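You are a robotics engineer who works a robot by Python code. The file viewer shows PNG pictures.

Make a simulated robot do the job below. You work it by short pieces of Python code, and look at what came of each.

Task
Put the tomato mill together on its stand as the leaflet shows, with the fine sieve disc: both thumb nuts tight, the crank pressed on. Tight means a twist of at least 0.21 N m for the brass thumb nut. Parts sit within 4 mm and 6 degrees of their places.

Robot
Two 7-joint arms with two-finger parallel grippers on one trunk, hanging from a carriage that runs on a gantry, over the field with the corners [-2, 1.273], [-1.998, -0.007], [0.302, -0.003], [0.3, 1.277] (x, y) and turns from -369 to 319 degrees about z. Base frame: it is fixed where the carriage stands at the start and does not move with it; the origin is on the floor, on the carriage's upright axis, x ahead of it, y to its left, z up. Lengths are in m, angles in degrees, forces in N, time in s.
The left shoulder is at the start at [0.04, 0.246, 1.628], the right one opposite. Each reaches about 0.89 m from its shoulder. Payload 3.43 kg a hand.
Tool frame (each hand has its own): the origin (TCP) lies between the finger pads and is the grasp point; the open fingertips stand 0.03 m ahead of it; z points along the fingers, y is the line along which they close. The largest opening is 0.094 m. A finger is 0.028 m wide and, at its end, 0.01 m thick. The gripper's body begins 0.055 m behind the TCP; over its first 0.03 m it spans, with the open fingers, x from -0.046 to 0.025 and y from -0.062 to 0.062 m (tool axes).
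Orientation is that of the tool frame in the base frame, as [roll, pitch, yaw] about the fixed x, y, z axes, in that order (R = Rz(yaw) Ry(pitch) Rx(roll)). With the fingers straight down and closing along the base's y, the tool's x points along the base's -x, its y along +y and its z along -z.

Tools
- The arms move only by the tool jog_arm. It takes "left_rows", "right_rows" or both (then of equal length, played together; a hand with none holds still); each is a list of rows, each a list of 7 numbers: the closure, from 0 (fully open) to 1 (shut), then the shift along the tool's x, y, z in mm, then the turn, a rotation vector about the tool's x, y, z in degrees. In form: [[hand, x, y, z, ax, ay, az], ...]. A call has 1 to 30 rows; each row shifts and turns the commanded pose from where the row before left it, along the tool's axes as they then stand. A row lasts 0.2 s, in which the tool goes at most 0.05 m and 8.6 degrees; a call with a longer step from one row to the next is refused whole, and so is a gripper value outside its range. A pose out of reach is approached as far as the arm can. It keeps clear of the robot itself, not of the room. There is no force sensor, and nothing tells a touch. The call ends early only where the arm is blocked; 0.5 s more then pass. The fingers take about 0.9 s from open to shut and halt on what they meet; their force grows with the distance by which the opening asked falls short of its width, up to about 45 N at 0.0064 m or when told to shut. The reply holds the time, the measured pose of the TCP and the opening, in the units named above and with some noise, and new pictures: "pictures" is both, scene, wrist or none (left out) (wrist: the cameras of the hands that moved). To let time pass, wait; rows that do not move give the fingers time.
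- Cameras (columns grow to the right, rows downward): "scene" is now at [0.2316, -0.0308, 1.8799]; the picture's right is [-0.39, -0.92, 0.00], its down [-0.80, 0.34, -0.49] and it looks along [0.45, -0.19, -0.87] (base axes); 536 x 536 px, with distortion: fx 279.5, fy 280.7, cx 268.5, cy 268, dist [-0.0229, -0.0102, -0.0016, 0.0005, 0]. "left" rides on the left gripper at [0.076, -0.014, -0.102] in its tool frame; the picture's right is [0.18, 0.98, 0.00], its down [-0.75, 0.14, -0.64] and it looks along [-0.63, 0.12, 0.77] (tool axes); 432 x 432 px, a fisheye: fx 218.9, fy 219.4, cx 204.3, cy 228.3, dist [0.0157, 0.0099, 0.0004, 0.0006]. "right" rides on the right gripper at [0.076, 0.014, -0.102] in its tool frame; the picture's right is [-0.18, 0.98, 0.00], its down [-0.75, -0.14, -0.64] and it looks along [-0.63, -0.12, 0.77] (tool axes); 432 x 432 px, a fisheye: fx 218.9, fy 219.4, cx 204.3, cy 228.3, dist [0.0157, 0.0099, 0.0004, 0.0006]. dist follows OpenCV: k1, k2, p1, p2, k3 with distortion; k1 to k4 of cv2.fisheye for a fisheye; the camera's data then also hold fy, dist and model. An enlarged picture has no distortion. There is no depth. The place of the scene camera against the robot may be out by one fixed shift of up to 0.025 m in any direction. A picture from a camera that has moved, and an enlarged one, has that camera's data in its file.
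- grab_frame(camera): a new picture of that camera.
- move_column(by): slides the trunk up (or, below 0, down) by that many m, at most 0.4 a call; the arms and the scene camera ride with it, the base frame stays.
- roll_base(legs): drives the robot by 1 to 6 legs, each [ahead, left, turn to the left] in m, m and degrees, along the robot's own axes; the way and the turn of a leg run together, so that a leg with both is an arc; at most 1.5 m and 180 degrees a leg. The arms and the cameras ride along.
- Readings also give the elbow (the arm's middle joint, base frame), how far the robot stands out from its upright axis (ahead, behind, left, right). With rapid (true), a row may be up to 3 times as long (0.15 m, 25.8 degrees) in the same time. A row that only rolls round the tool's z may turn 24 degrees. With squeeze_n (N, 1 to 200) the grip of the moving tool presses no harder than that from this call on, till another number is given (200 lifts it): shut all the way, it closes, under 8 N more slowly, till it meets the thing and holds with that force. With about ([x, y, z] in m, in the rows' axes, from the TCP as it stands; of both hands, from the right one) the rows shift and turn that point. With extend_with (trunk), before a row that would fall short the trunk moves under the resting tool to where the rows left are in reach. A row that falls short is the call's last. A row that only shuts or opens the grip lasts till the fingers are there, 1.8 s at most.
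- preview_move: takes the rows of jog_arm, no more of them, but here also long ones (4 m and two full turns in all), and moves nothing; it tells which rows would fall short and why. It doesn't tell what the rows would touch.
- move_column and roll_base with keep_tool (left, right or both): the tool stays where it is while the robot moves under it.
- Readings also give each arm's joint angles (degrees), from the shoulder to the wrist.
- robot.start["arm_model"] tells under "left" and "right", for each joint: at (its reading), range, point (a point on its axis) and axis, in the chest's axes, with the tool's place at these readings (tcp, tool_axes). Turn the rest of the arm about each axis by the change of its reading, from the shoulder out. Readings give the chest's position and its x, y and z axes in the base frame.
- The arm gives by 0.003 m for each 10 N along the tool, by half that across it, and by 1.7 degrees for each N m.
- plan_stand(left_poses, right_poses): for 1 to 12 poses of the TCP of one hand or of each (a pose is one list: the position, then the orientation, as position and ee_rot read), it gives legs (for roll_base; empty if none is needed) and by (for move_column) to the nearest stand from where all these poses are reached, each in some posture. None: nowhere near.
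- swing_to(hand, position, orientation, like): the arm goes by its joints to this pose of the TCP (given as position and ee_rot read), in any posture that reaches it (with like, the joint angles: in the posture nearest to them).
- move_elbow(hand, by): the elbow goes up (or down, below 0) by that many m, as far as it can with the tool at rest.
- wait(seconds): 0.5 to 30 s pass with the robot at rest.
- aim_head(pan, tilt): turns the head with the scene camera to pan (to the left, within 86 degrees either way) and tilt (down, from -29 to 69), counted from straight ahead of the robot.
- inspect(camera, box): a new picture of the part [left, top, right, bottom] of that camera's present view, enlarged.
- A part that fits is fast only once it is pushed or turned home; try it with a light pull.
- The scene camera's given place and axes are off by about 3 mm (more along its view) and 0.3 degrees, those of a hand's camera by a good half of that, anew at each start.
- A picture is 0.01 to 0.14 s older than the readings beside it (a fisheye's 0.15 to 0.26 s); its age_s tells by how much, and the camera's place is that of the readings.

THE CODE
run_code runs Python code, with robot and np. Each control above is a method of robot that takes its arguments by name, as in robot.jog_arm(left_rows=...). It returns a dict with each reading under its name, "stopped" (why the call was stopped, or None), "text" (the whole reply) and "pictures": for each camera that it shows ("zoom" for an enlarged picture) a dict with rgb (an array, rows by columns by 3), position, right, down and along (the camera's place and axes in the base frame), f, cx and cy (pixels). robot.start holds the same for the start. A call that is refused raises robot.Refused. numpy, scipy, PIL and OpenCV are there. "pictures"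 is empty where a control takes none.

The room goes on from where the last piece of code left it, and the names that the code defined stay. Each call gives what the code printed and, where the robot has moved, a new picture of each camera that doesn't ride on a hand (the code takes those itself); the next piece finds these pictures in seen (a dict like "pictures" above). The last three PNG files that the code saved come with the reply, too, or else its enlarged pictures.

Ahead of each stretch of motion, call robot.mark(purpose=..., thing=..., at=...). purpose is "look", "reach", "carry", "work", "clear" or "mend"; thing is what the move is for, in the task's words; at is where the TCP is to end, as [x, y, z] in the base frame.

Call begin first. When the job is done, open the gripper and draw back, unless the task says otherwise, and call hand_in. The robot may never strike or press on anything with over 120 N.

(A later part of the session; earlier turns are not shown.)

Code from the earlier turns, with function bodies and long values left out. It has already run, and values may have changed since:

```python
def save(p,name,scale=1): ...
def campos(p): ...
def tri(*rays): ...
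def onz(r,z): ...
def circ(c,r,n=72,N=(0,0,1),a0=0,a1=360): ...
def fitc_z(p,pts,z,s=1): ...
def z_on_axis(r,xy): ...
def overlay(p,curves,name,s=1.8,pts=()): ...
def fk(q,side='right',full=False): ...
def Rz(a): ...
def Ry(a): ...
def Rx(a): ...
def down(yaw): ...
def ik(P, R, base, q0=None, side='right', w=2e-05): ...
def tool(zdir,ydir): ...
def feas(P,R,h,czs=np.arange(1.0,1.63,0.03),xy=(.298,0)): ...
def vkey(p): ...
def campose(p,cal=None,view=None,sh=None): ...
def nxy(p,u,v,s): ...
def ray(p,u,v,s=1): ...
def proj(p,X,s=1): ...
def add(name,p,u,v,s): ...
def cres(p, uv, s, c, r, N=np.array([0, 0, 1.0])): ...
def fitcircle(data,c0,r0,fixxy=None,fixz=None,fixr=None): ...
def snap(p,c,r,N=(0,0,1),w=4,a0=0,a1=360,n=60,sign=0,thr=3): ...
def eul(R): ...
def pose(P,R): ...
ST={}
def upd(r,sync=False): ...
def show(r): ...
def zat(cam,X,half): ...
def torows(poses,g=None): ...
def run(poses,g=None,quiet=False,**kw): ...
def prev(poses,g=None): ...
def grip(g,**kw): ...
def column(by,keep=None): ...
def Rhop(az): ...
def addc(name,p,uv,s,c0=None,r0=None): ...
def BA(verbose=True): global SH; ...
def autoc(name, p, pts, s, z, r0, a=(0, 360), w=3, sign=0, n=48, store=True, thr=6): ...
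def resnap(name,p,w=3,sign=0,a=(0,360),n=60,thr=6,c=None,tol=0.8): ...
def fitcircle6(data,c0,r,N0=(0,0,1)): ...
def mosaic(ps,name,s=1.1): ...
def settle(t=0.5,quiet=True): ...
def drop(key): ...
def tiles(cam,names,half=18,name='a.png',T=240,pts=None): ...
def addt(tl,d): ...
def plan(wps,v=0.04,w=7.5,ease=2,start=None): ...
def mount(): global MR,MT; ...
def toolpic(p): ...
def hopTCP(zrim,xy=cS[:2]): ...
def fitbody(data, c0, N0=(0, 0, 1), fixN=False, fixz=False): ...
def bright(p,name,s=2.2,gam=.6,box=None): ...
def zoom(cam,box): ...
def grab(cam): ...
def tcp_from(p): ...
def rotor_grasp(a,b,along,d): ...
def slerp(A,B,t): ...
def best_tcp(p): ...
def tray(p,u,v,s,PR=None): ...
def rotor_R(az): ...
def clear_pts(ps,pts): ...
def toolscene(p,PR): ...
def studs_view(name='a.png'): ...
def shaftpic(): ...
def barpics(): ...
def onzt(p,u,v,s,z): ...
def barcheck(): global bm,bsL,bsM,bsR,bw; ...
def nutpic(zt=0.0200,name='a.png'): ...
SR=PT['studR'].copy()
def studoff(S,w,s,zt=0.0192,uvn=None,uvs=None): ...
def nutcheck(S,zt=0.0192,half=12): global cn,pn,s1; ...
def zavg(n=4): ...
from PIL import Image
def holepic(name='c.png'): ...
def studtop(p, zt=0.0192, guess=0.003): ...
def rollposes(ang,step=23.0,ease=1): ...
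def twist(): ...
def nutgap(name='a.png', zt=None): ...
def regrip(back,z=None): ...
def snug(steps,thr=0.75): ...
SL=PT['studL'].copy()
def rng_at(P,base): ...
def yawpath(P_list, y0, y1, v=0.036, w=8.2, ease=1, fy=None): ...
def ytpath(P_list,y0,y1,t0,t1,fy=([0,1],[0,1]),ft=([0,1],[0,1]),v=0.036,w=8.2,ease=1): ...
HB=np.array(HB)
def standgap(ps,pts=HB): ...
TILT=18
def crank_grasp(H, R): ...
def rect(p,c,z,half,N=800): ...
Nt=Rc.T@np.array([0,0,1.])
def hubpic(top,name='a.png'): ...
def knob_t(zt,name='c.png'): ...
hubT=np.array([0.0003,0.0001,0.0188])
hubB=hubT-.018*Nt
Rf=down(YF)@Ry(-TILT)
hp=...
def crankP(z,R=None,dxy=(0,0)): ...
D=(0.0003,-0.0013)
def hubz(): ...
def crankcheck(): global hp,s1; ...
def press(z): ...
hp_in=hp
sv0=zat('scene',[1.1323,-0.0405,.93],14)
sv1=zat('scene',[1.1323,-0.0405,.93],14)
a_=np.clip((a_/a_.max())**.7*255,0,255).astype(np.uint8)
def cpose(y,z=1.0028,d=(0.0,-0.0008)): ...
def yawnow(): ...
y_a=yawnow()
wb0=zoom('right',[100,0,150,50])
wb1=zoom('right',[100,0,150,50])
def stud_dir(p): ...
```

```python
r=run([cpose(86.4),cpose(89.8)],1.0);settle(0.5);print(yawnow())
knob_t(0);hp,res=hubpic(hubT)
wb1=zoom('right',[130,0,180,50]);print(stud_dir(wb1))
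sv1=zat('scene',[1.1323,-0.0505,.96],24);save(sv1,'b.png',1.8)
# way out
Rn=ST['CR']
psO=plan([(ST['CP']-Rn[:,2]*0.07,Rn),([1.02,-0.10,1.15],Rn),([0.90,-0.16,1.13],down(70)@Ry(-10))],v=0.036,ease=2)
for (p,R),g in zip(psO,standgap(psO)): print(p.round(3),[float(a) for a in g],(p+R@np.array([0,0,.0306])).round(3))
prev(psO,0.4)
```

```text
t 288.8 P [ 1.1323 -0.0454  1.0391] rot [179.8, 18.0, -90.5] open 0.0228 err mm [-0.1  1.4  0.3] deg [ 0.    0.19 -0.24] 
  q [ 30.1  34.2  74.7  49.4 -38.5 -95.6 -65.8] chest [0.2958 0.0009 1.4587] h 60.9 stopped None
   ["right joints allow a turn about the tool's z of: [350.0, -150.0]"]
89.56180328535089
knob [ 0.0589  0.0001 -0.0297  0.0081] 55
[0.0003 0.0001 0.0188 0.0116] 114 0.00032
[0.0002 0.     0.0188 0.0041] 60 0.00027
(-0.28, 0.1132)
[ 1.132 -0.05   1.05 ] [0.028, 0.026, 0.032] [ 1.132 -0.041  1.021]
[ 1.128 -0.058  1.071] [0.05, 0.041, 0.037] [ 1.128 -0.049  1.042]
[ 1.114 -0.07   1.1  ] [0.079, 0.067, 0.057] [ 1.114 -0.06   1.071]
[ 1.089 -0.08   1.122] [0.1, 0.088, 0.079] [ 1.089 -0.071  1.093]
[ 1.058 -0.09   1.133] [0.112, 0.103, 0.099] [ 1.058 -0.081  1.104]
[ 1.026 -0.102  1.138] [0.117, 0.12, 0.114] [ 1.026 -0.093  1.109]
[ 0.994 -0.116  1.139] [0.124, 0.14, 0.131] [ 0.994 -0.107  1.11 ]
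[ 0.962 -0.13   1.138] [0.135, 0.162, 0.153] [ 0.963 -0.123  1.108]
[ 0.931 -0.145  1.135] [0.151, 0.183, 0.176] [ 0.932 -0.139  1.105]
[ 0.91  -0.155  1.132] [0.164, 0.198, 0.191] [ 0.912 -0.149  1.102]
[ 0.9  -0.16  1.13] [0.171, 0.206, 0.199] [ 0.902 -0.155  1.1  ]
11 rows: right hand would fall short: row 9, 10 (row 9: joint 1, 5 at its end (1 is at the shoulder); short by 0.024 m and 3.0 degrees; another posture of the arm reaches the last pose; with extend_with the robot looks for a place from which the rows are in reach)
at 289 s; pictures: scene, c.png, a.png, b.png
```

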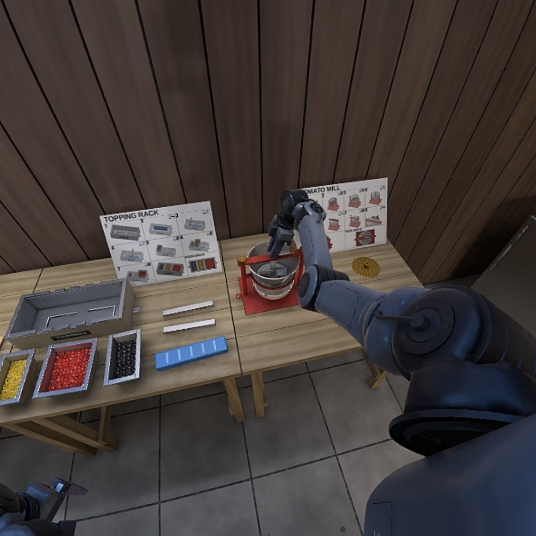

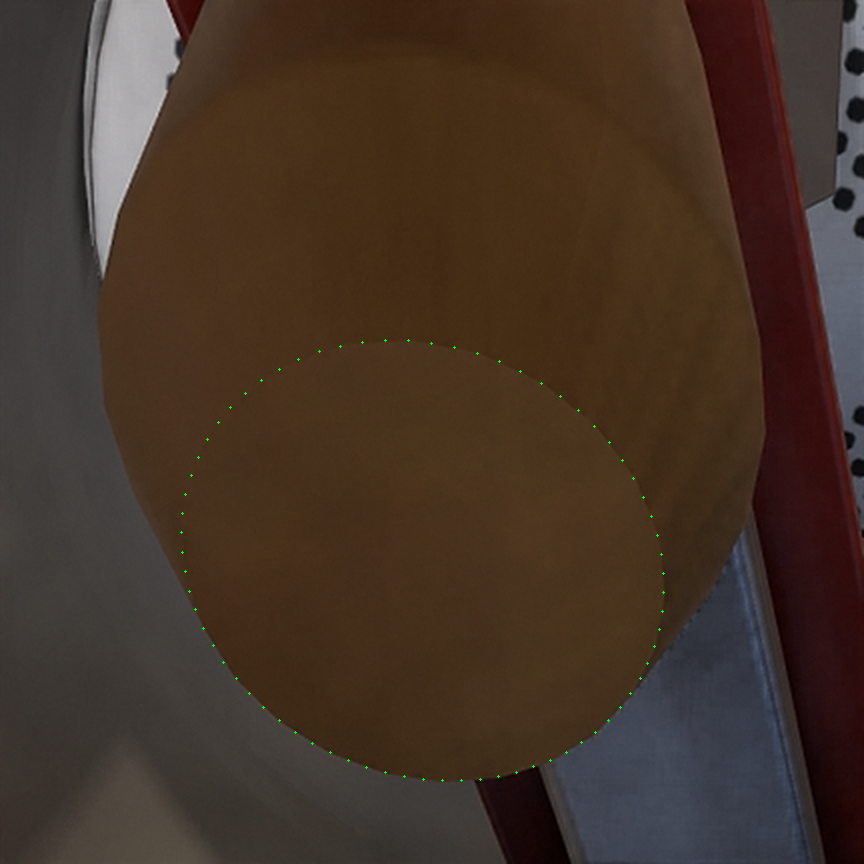

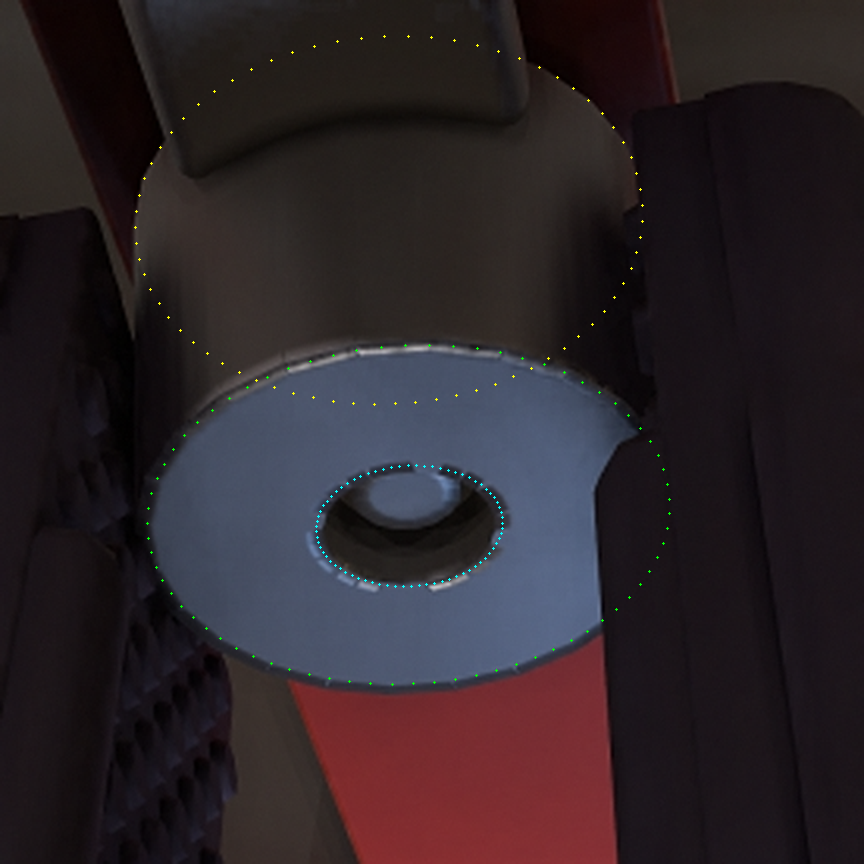

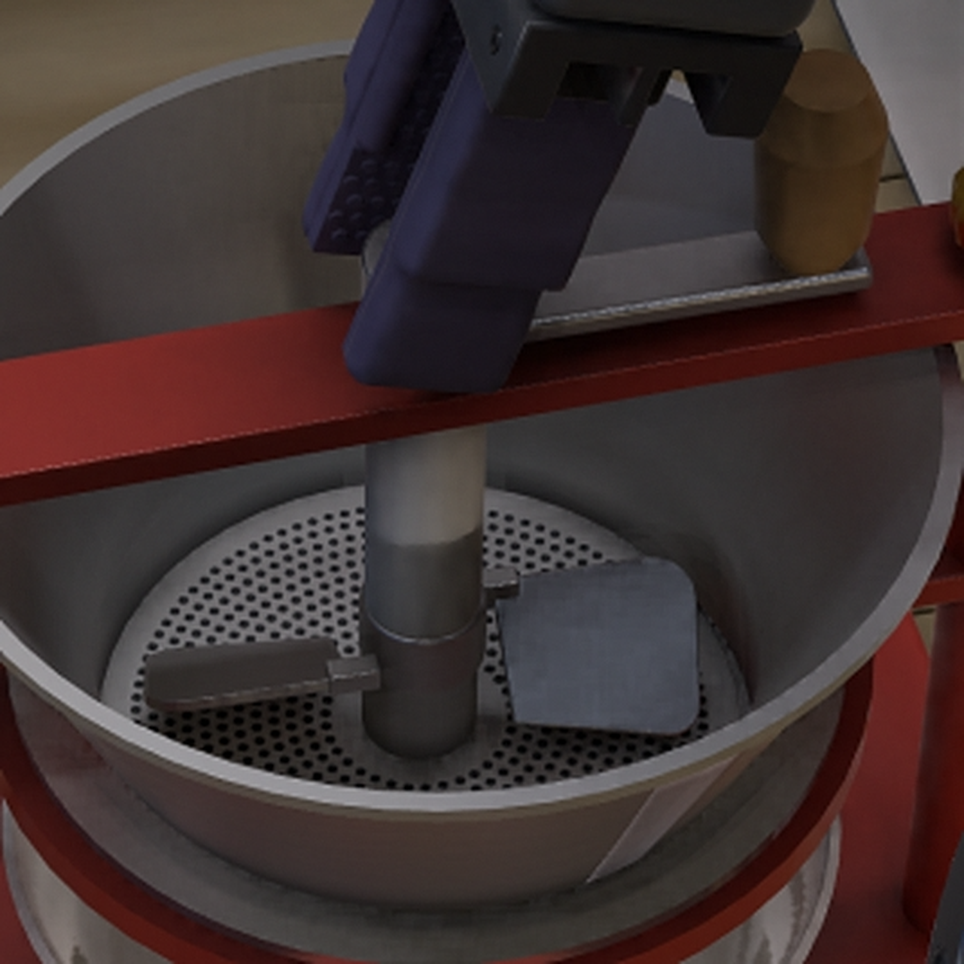

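```python
Pend=[0.98,-0.24,1.13]
psO=plan([(ST['CP']-Rn[:,2]*0.075,Rn),([1.05,-0.12,1.14],down(75)@Ry(-TILT)),(Pend,down(45)@Ry(-TILT))],v=0.036,ease=2)
KN=np.array([1.1323,-0.111,1.049])
for (p,R),g in zip(psO,standgap(psO)):
    W=p+HB@R.T;dk=np.hypot(np.maximum(np.linalg.norm(W[:,:2]-KN[:2],axis=1)-.012,0),np.maximum(W[:,2]-KN[2],0)).min()
    print(p.round(3),[float(a) for a in g],round(dk,3))
txt=robot.preview_move(right_rows=torows(psO,0.4))['text'];print(txt)
if 'every row' in txt:
    robot.mark(purpose="clear",thing="crank",at=Pend)
    r=grip(0.5,quiet=True);print(r['right_opening'])
    r=run(psO,[0.5,0.5]+[0.0]*(len(psO)-2));settle(0.5)
    f1=zat('scene',[1.1323,-0.0405,.95],42);save(f1,'a.png',1.9)
    f2=zat('scene',[1.1323,-0.075,1.01],22);save(f2,'b.png',1.9)
    save(grab('right'),'c.png',2)
```

```text
[ 1.132 -0.05   1.049] [0.028, 0.026, 0.032] 0.046
[ 1.13  -0.058  1.07 ] [0.049, 0.041, 0.038] 0.042
[ 1.121 -0.072  1.099] [0.077, 0.066, 0.058] 0.033
[ 1.101 -0.088  1.12 ] [0.099, 0.087, 0.08] 0.038
[ 1.076 -0.107  1.13 ] [0.108, 0.097, 0.085] 0.049
[ 1.053 -0.131  1.133] [0.113, 0.105, 0.091] 0.066
[ 1.033 -0.157  1.134] [0.125, 0.115, 0.104] 0.084
[ 1.014 -0.185  1.133] [0.138, 0.126, 0.116] 0.111
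[ 0.997 -0.212  1.132] [0.158, 0.141, 0.135] 0.141
[ 0.985 -0.231  1.131] [0.169, 0.155, 0.152] 0.163
[ 0.98 -0.24  1.13] [0.175, 0.163, 0.161] 0.174
every row is in reach
0.0467
t 292.1 P [ 1.0756 -0.1045  1.1271] rot [-179.6, 18.2, -100.9] open 0.094 err mm [ 95.6 135.5  -2.9] deg [-0.   -0.44 33.98] 
  q [  24.4   24.2   72.3   84.8    4.3 -115.   -95.3] chest [0.2959 0.001  1.4589] h 60.9 stopped None
   ['right hand out of reach, approached as far as the arm can: row 6 (row 6: joint 6 at its end (1 is at the shoulder); short by 0.034 m and 6.0 degrees)', "right joints allow a turn about the tool's z of: [50.0, -90.0]"]
at 293 s; pictures: scene, a.png, b.png, c.png
```

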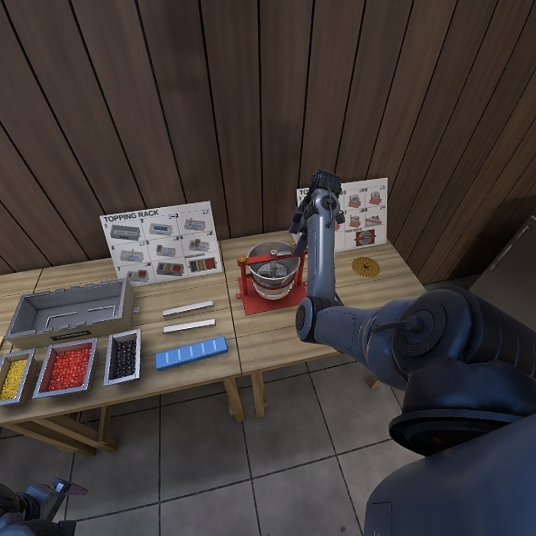

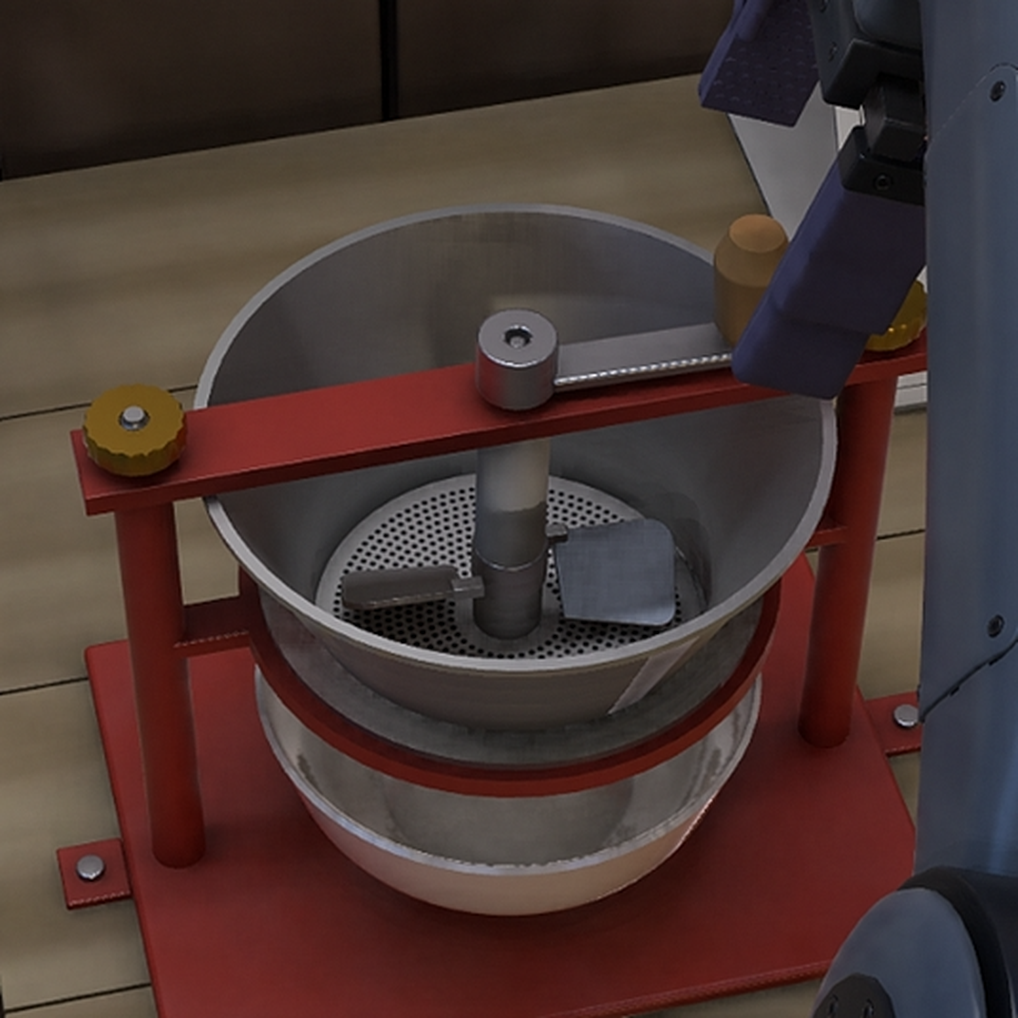

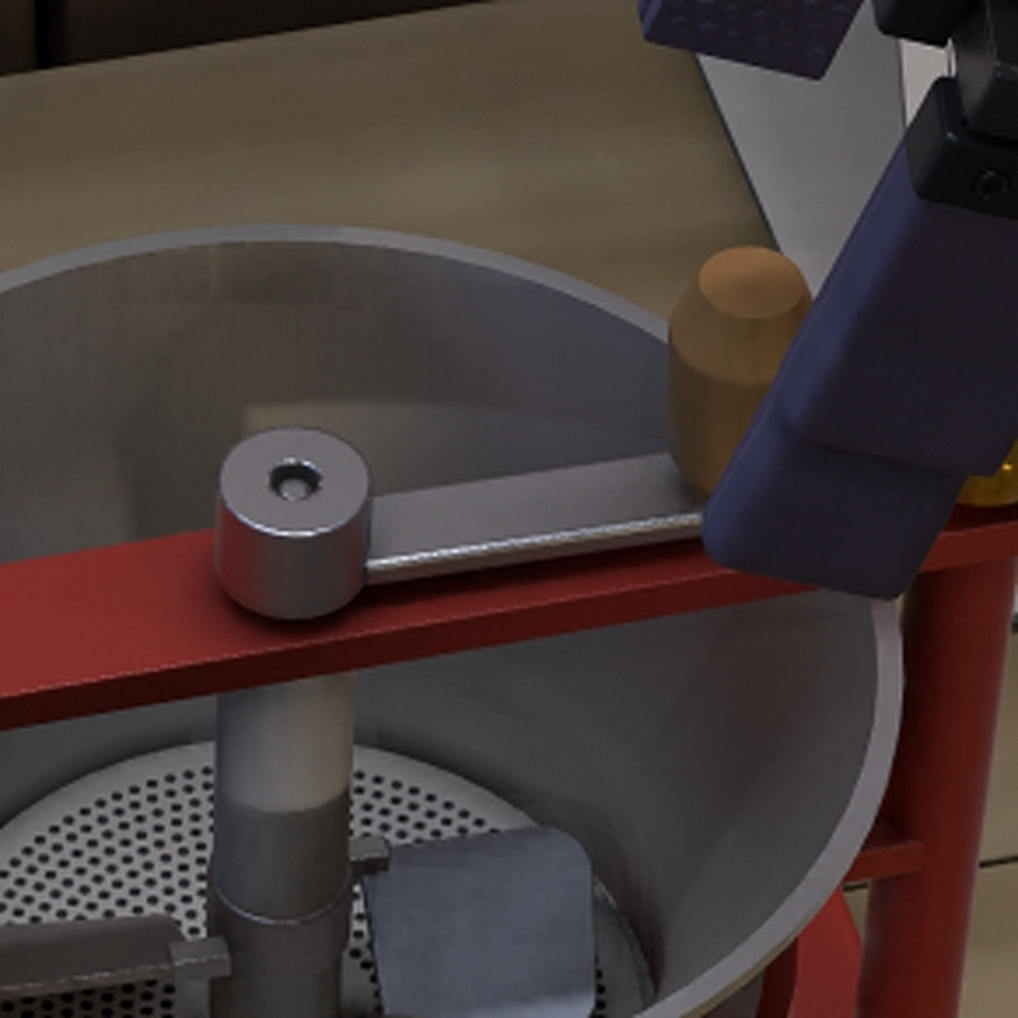

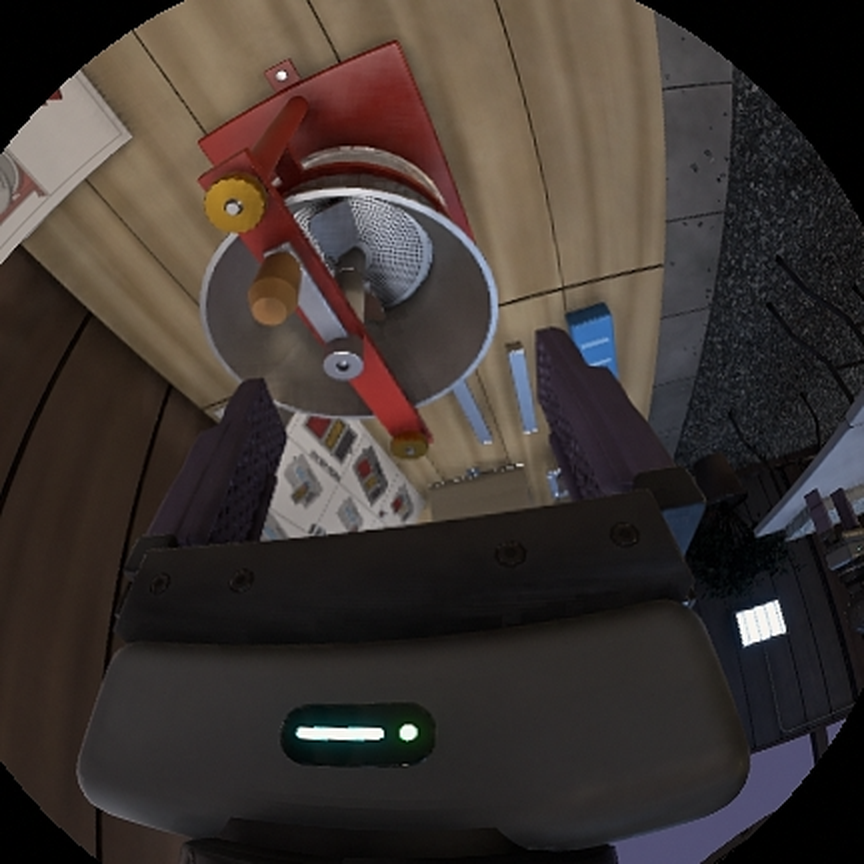

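```python
upd(ST['r'],sync=True);ST['g']=0.0
Pend=[0.97,-0.20,1.15]
R1=Ry(-22)@ST['CR'];R2=Ry(-38)@ST['CR']
print(ST['CR'][:,2],R2[:,2])
psO=plan([([1.055,-0.125,1.14],R1),(Pend,R2)],v=0.036,ease=1)
for (p,R),g in zip(psO,standgap(psO)):
    W=p+HB@R.T;dk=np.hypot(np.maximum(np.linalg.norm(W[:,:2]-KN[:2],axis=1)-.012,0),np.maximum(W[:,2]-KN[2],0)).min()
    q,e=ik(p,R,(ST['chest'][0],ST['chest'][1],ST['h'],ST['chest'][2]),ST['q'])
    print(p.round(3),[float(a) for a in g],round(dk,3),q.round(0),round(e,5))
txt=robot.preview_move(right_rows=torows(psO,0.0))['text'];print(txt)
if 'every row' in txt:
    robot.mark(purpose="clear",thing="tomato mill",at=Pend)
    r=run(psO,0.0);settle(0.5)
    f1=zat('scene',[1.1323,-0.0405,.95],42);save(f1,'a.png',1.9)
    save(grab('right'),'c.png',2)
```

```text
[ 0.0639  0.3041 -0.9505] [ 0.6355  0.3041 -0.7097]
[ 1.072 -0.108  1.129] [0.107, 0.098, 0.087] 0.051 [  25.   22.   75.   88.    0. -113.  -95.] 0.00125
[ 1.062 -0.117  1.133] [0.109, 0.108, 0.094] 0.062 [  25.   18.   78.   95.    3. -110. -101.] 0.0
[ 1.048 -0.13   1.137] [0.115, 0.119, 0.104] 0.077 [  26.   14.   82.  102.    2. -107. -107.] 0.0
[ 1.03  -0.147  1.141] [0.126, 0.132, 0.118] 0.098 [  29.   10.   89.  108.    0. -105. -115.] 1e-05
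[ 1.006 -0.168  1.145] [0.142, 0.149, 0.137] 0.123 [  35.    8.   97.  114.   -1. -103. -126.] 1e-05
[ 0.982 -0.189  1.149] [0.161, 0.17, 0.16] 0.15 [  42.    8.  106.  119.   -1. -104. -138.] 2e-05
[ 0.97 -0.2   1.15] [0.172, 0.181, 0.173] 0.164 [  45.    9.  110.  120.   -0. -105. -144.] 2e-05
every row is in reach
t 294.5 P [ 0.9696 -0.1999  1.1518] rot [-139.6, 20.5, -86.9] open 0.094 err mm [-0.4  0.1  1.8] deg [-0.33  0.17  0.13] 
  q [  44.3    9.3  109.1  120.6    0.2 -105.  -143.9] chest [0.2956 0.001  1.4585] h 60.9 stopped None
   ["right joints allow a turn about the tool's z of: [110.0, -50.0]"]
at 295 s; pictures: scene, a.png, c.png
```

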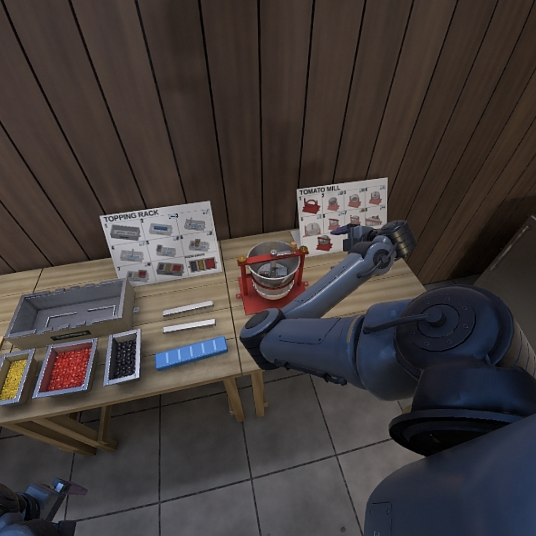

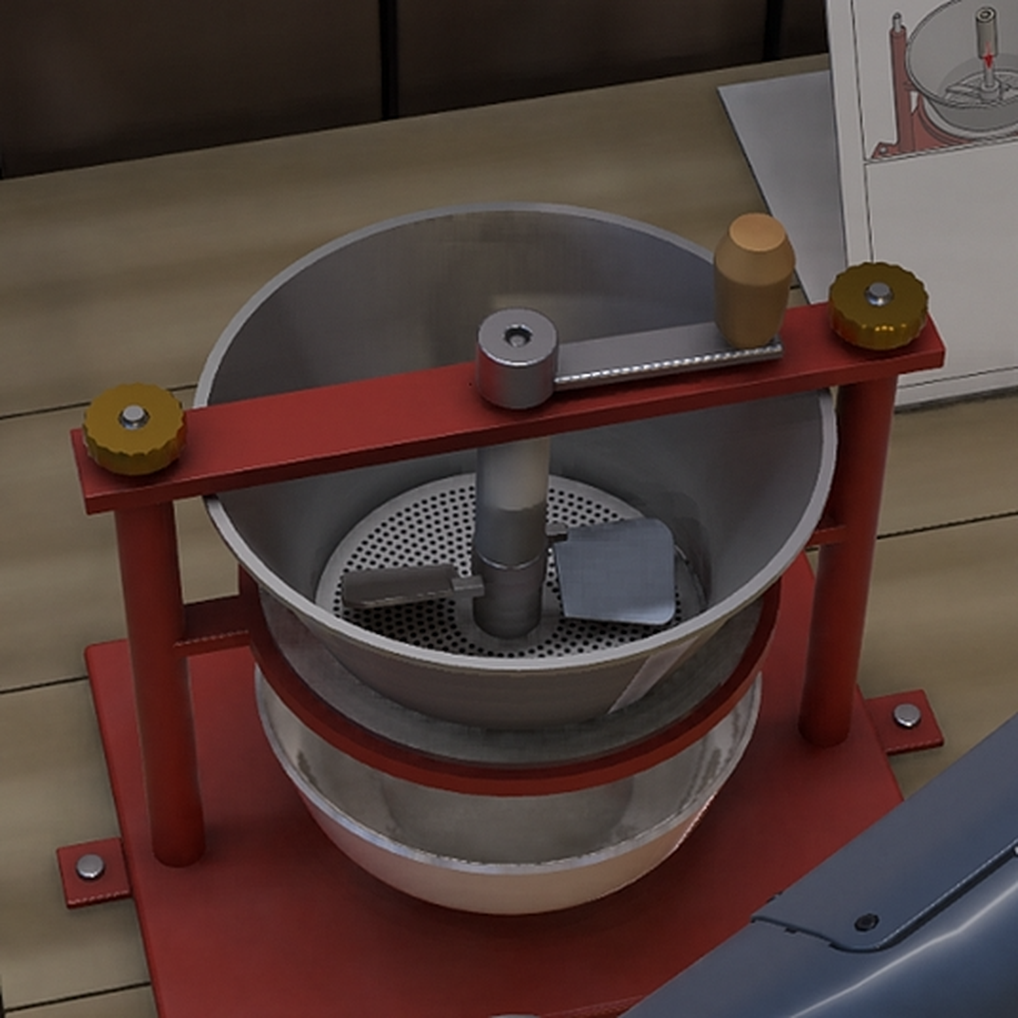

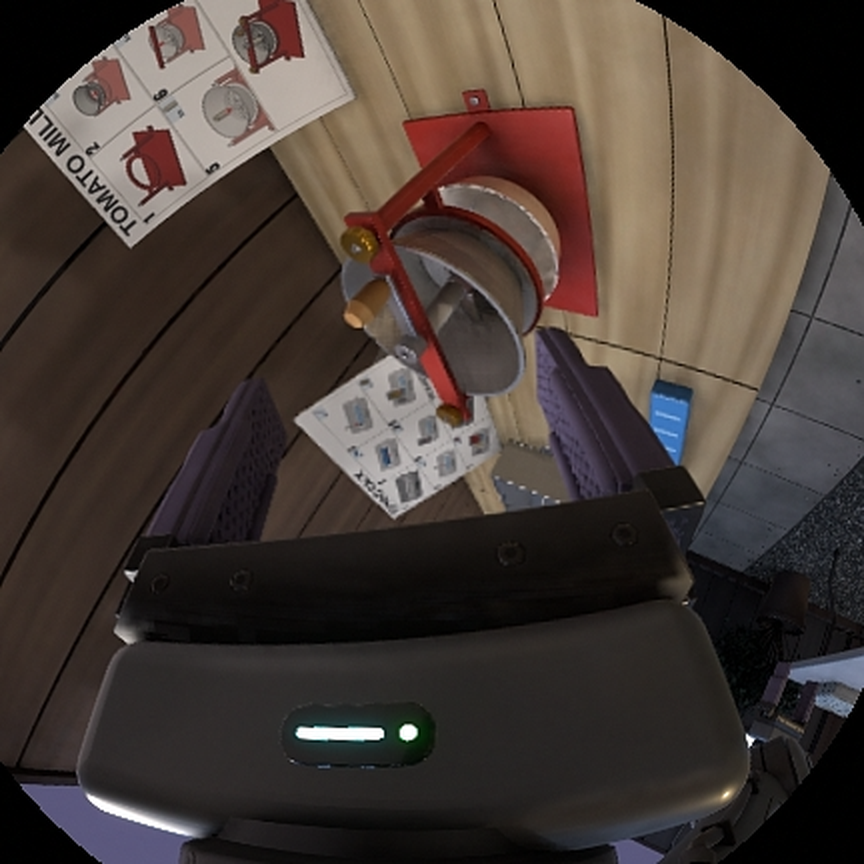

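```python
AXc=np.array([1.1324,-0.0407])
e1=zat('right',[1.133,-0.135,1.01],26);save(e1,'a.png',2)
e2=zat('right',[1.1323,-0.04,0.96],60)
cur=[circ([*AXc,0.988],.096),circ([*AXc,0.9218],.0844),circ([*AXc,1.0215],.012),circ([SL[0],SL[1],1.014],.014),circ([SR[0],SR[1],1.014],.014),circ([1.1327,-0.111,1.0495],.008)]
overlay(e2,cur,'b.png',2)
overlay(f1,cur+[circ([*AXc,0.8995],.061)],'c.png',1.9)
for nm,(u,v),z in [('hub',(517,337),1.0215),('knob',(757,233),1.0495),('studL',(133,414),1.0163),('studR',(878,291),1.016)]:
    print(nm,onz(ray(f1,u,v,1.9),z))
```

```text
hub [ 1.1327 -0.0421  1.0215]
knob [ 1.1311 -0.1123  1.0495]
studL [1.132  0.0713 1.0163]
studR [ 1.1329 -0.1524  1.016 ]
at 295 s; pictures: a.png, b.png, c.png
```

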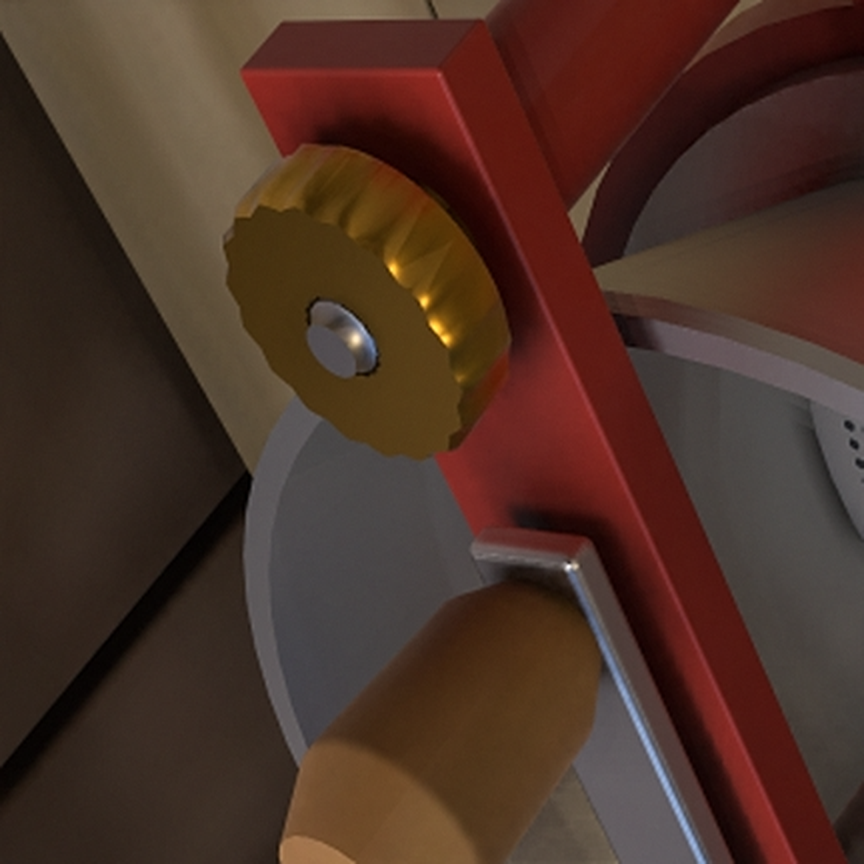

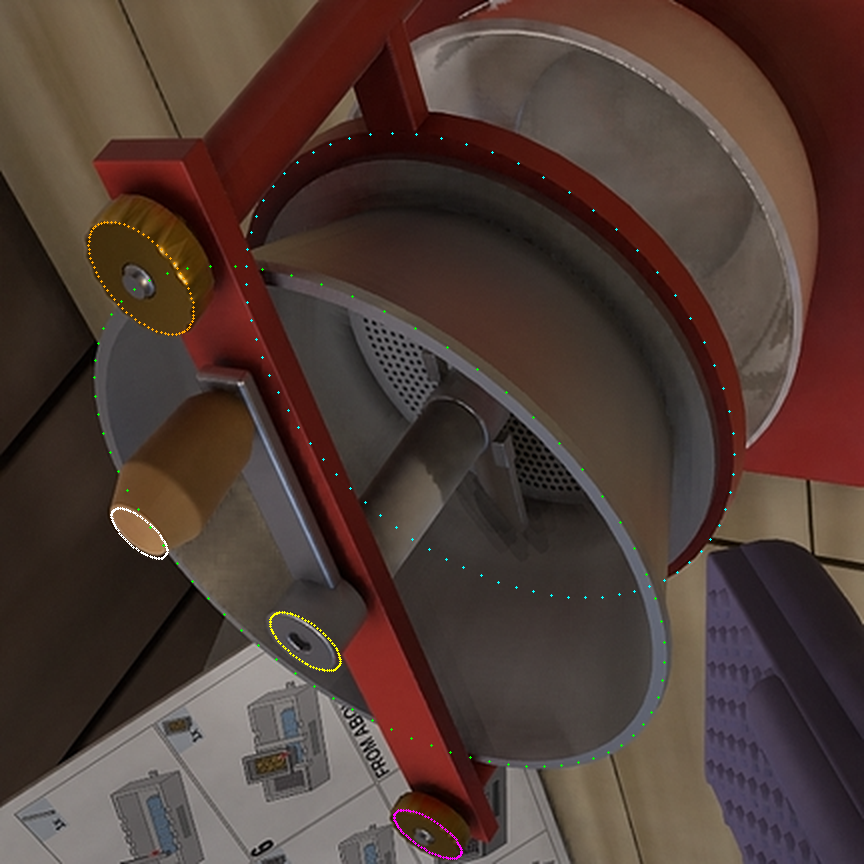

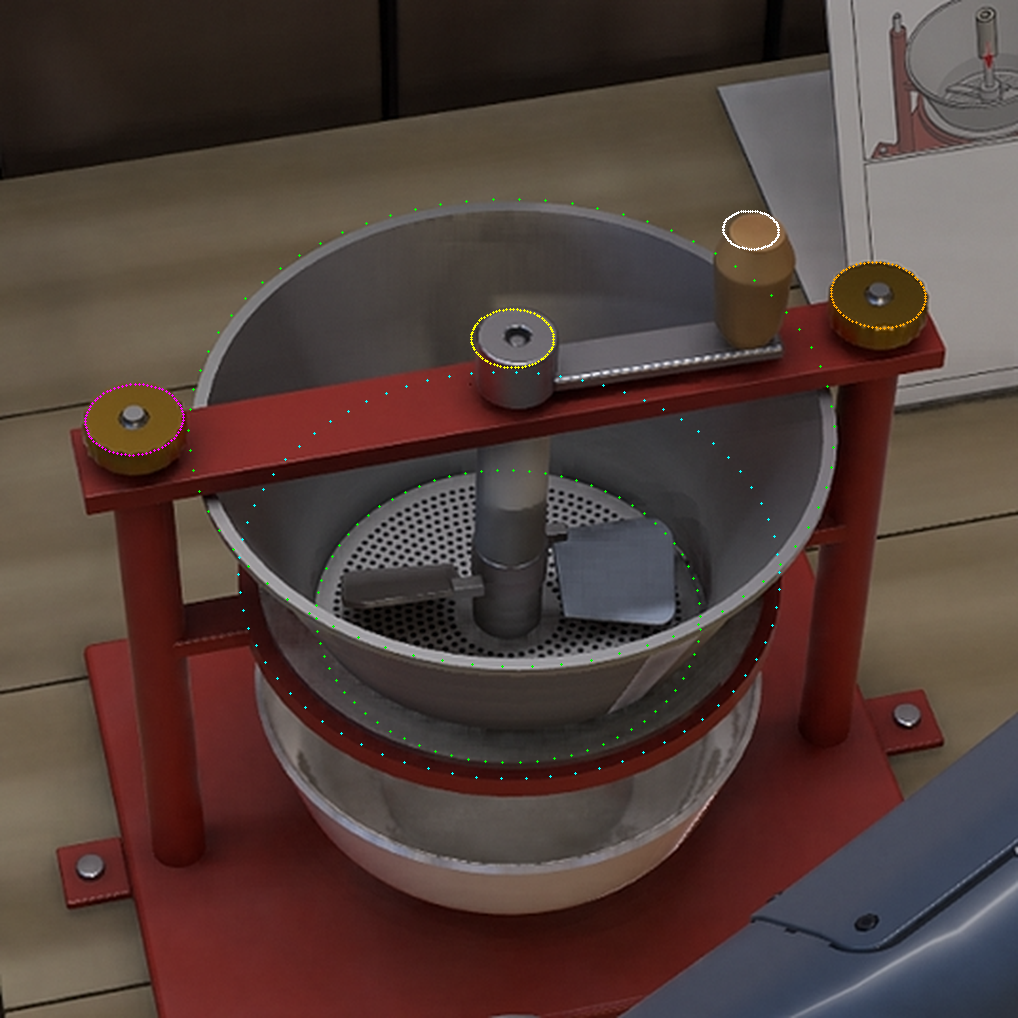

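Request:
hand_in()

```text
Handed in.
```

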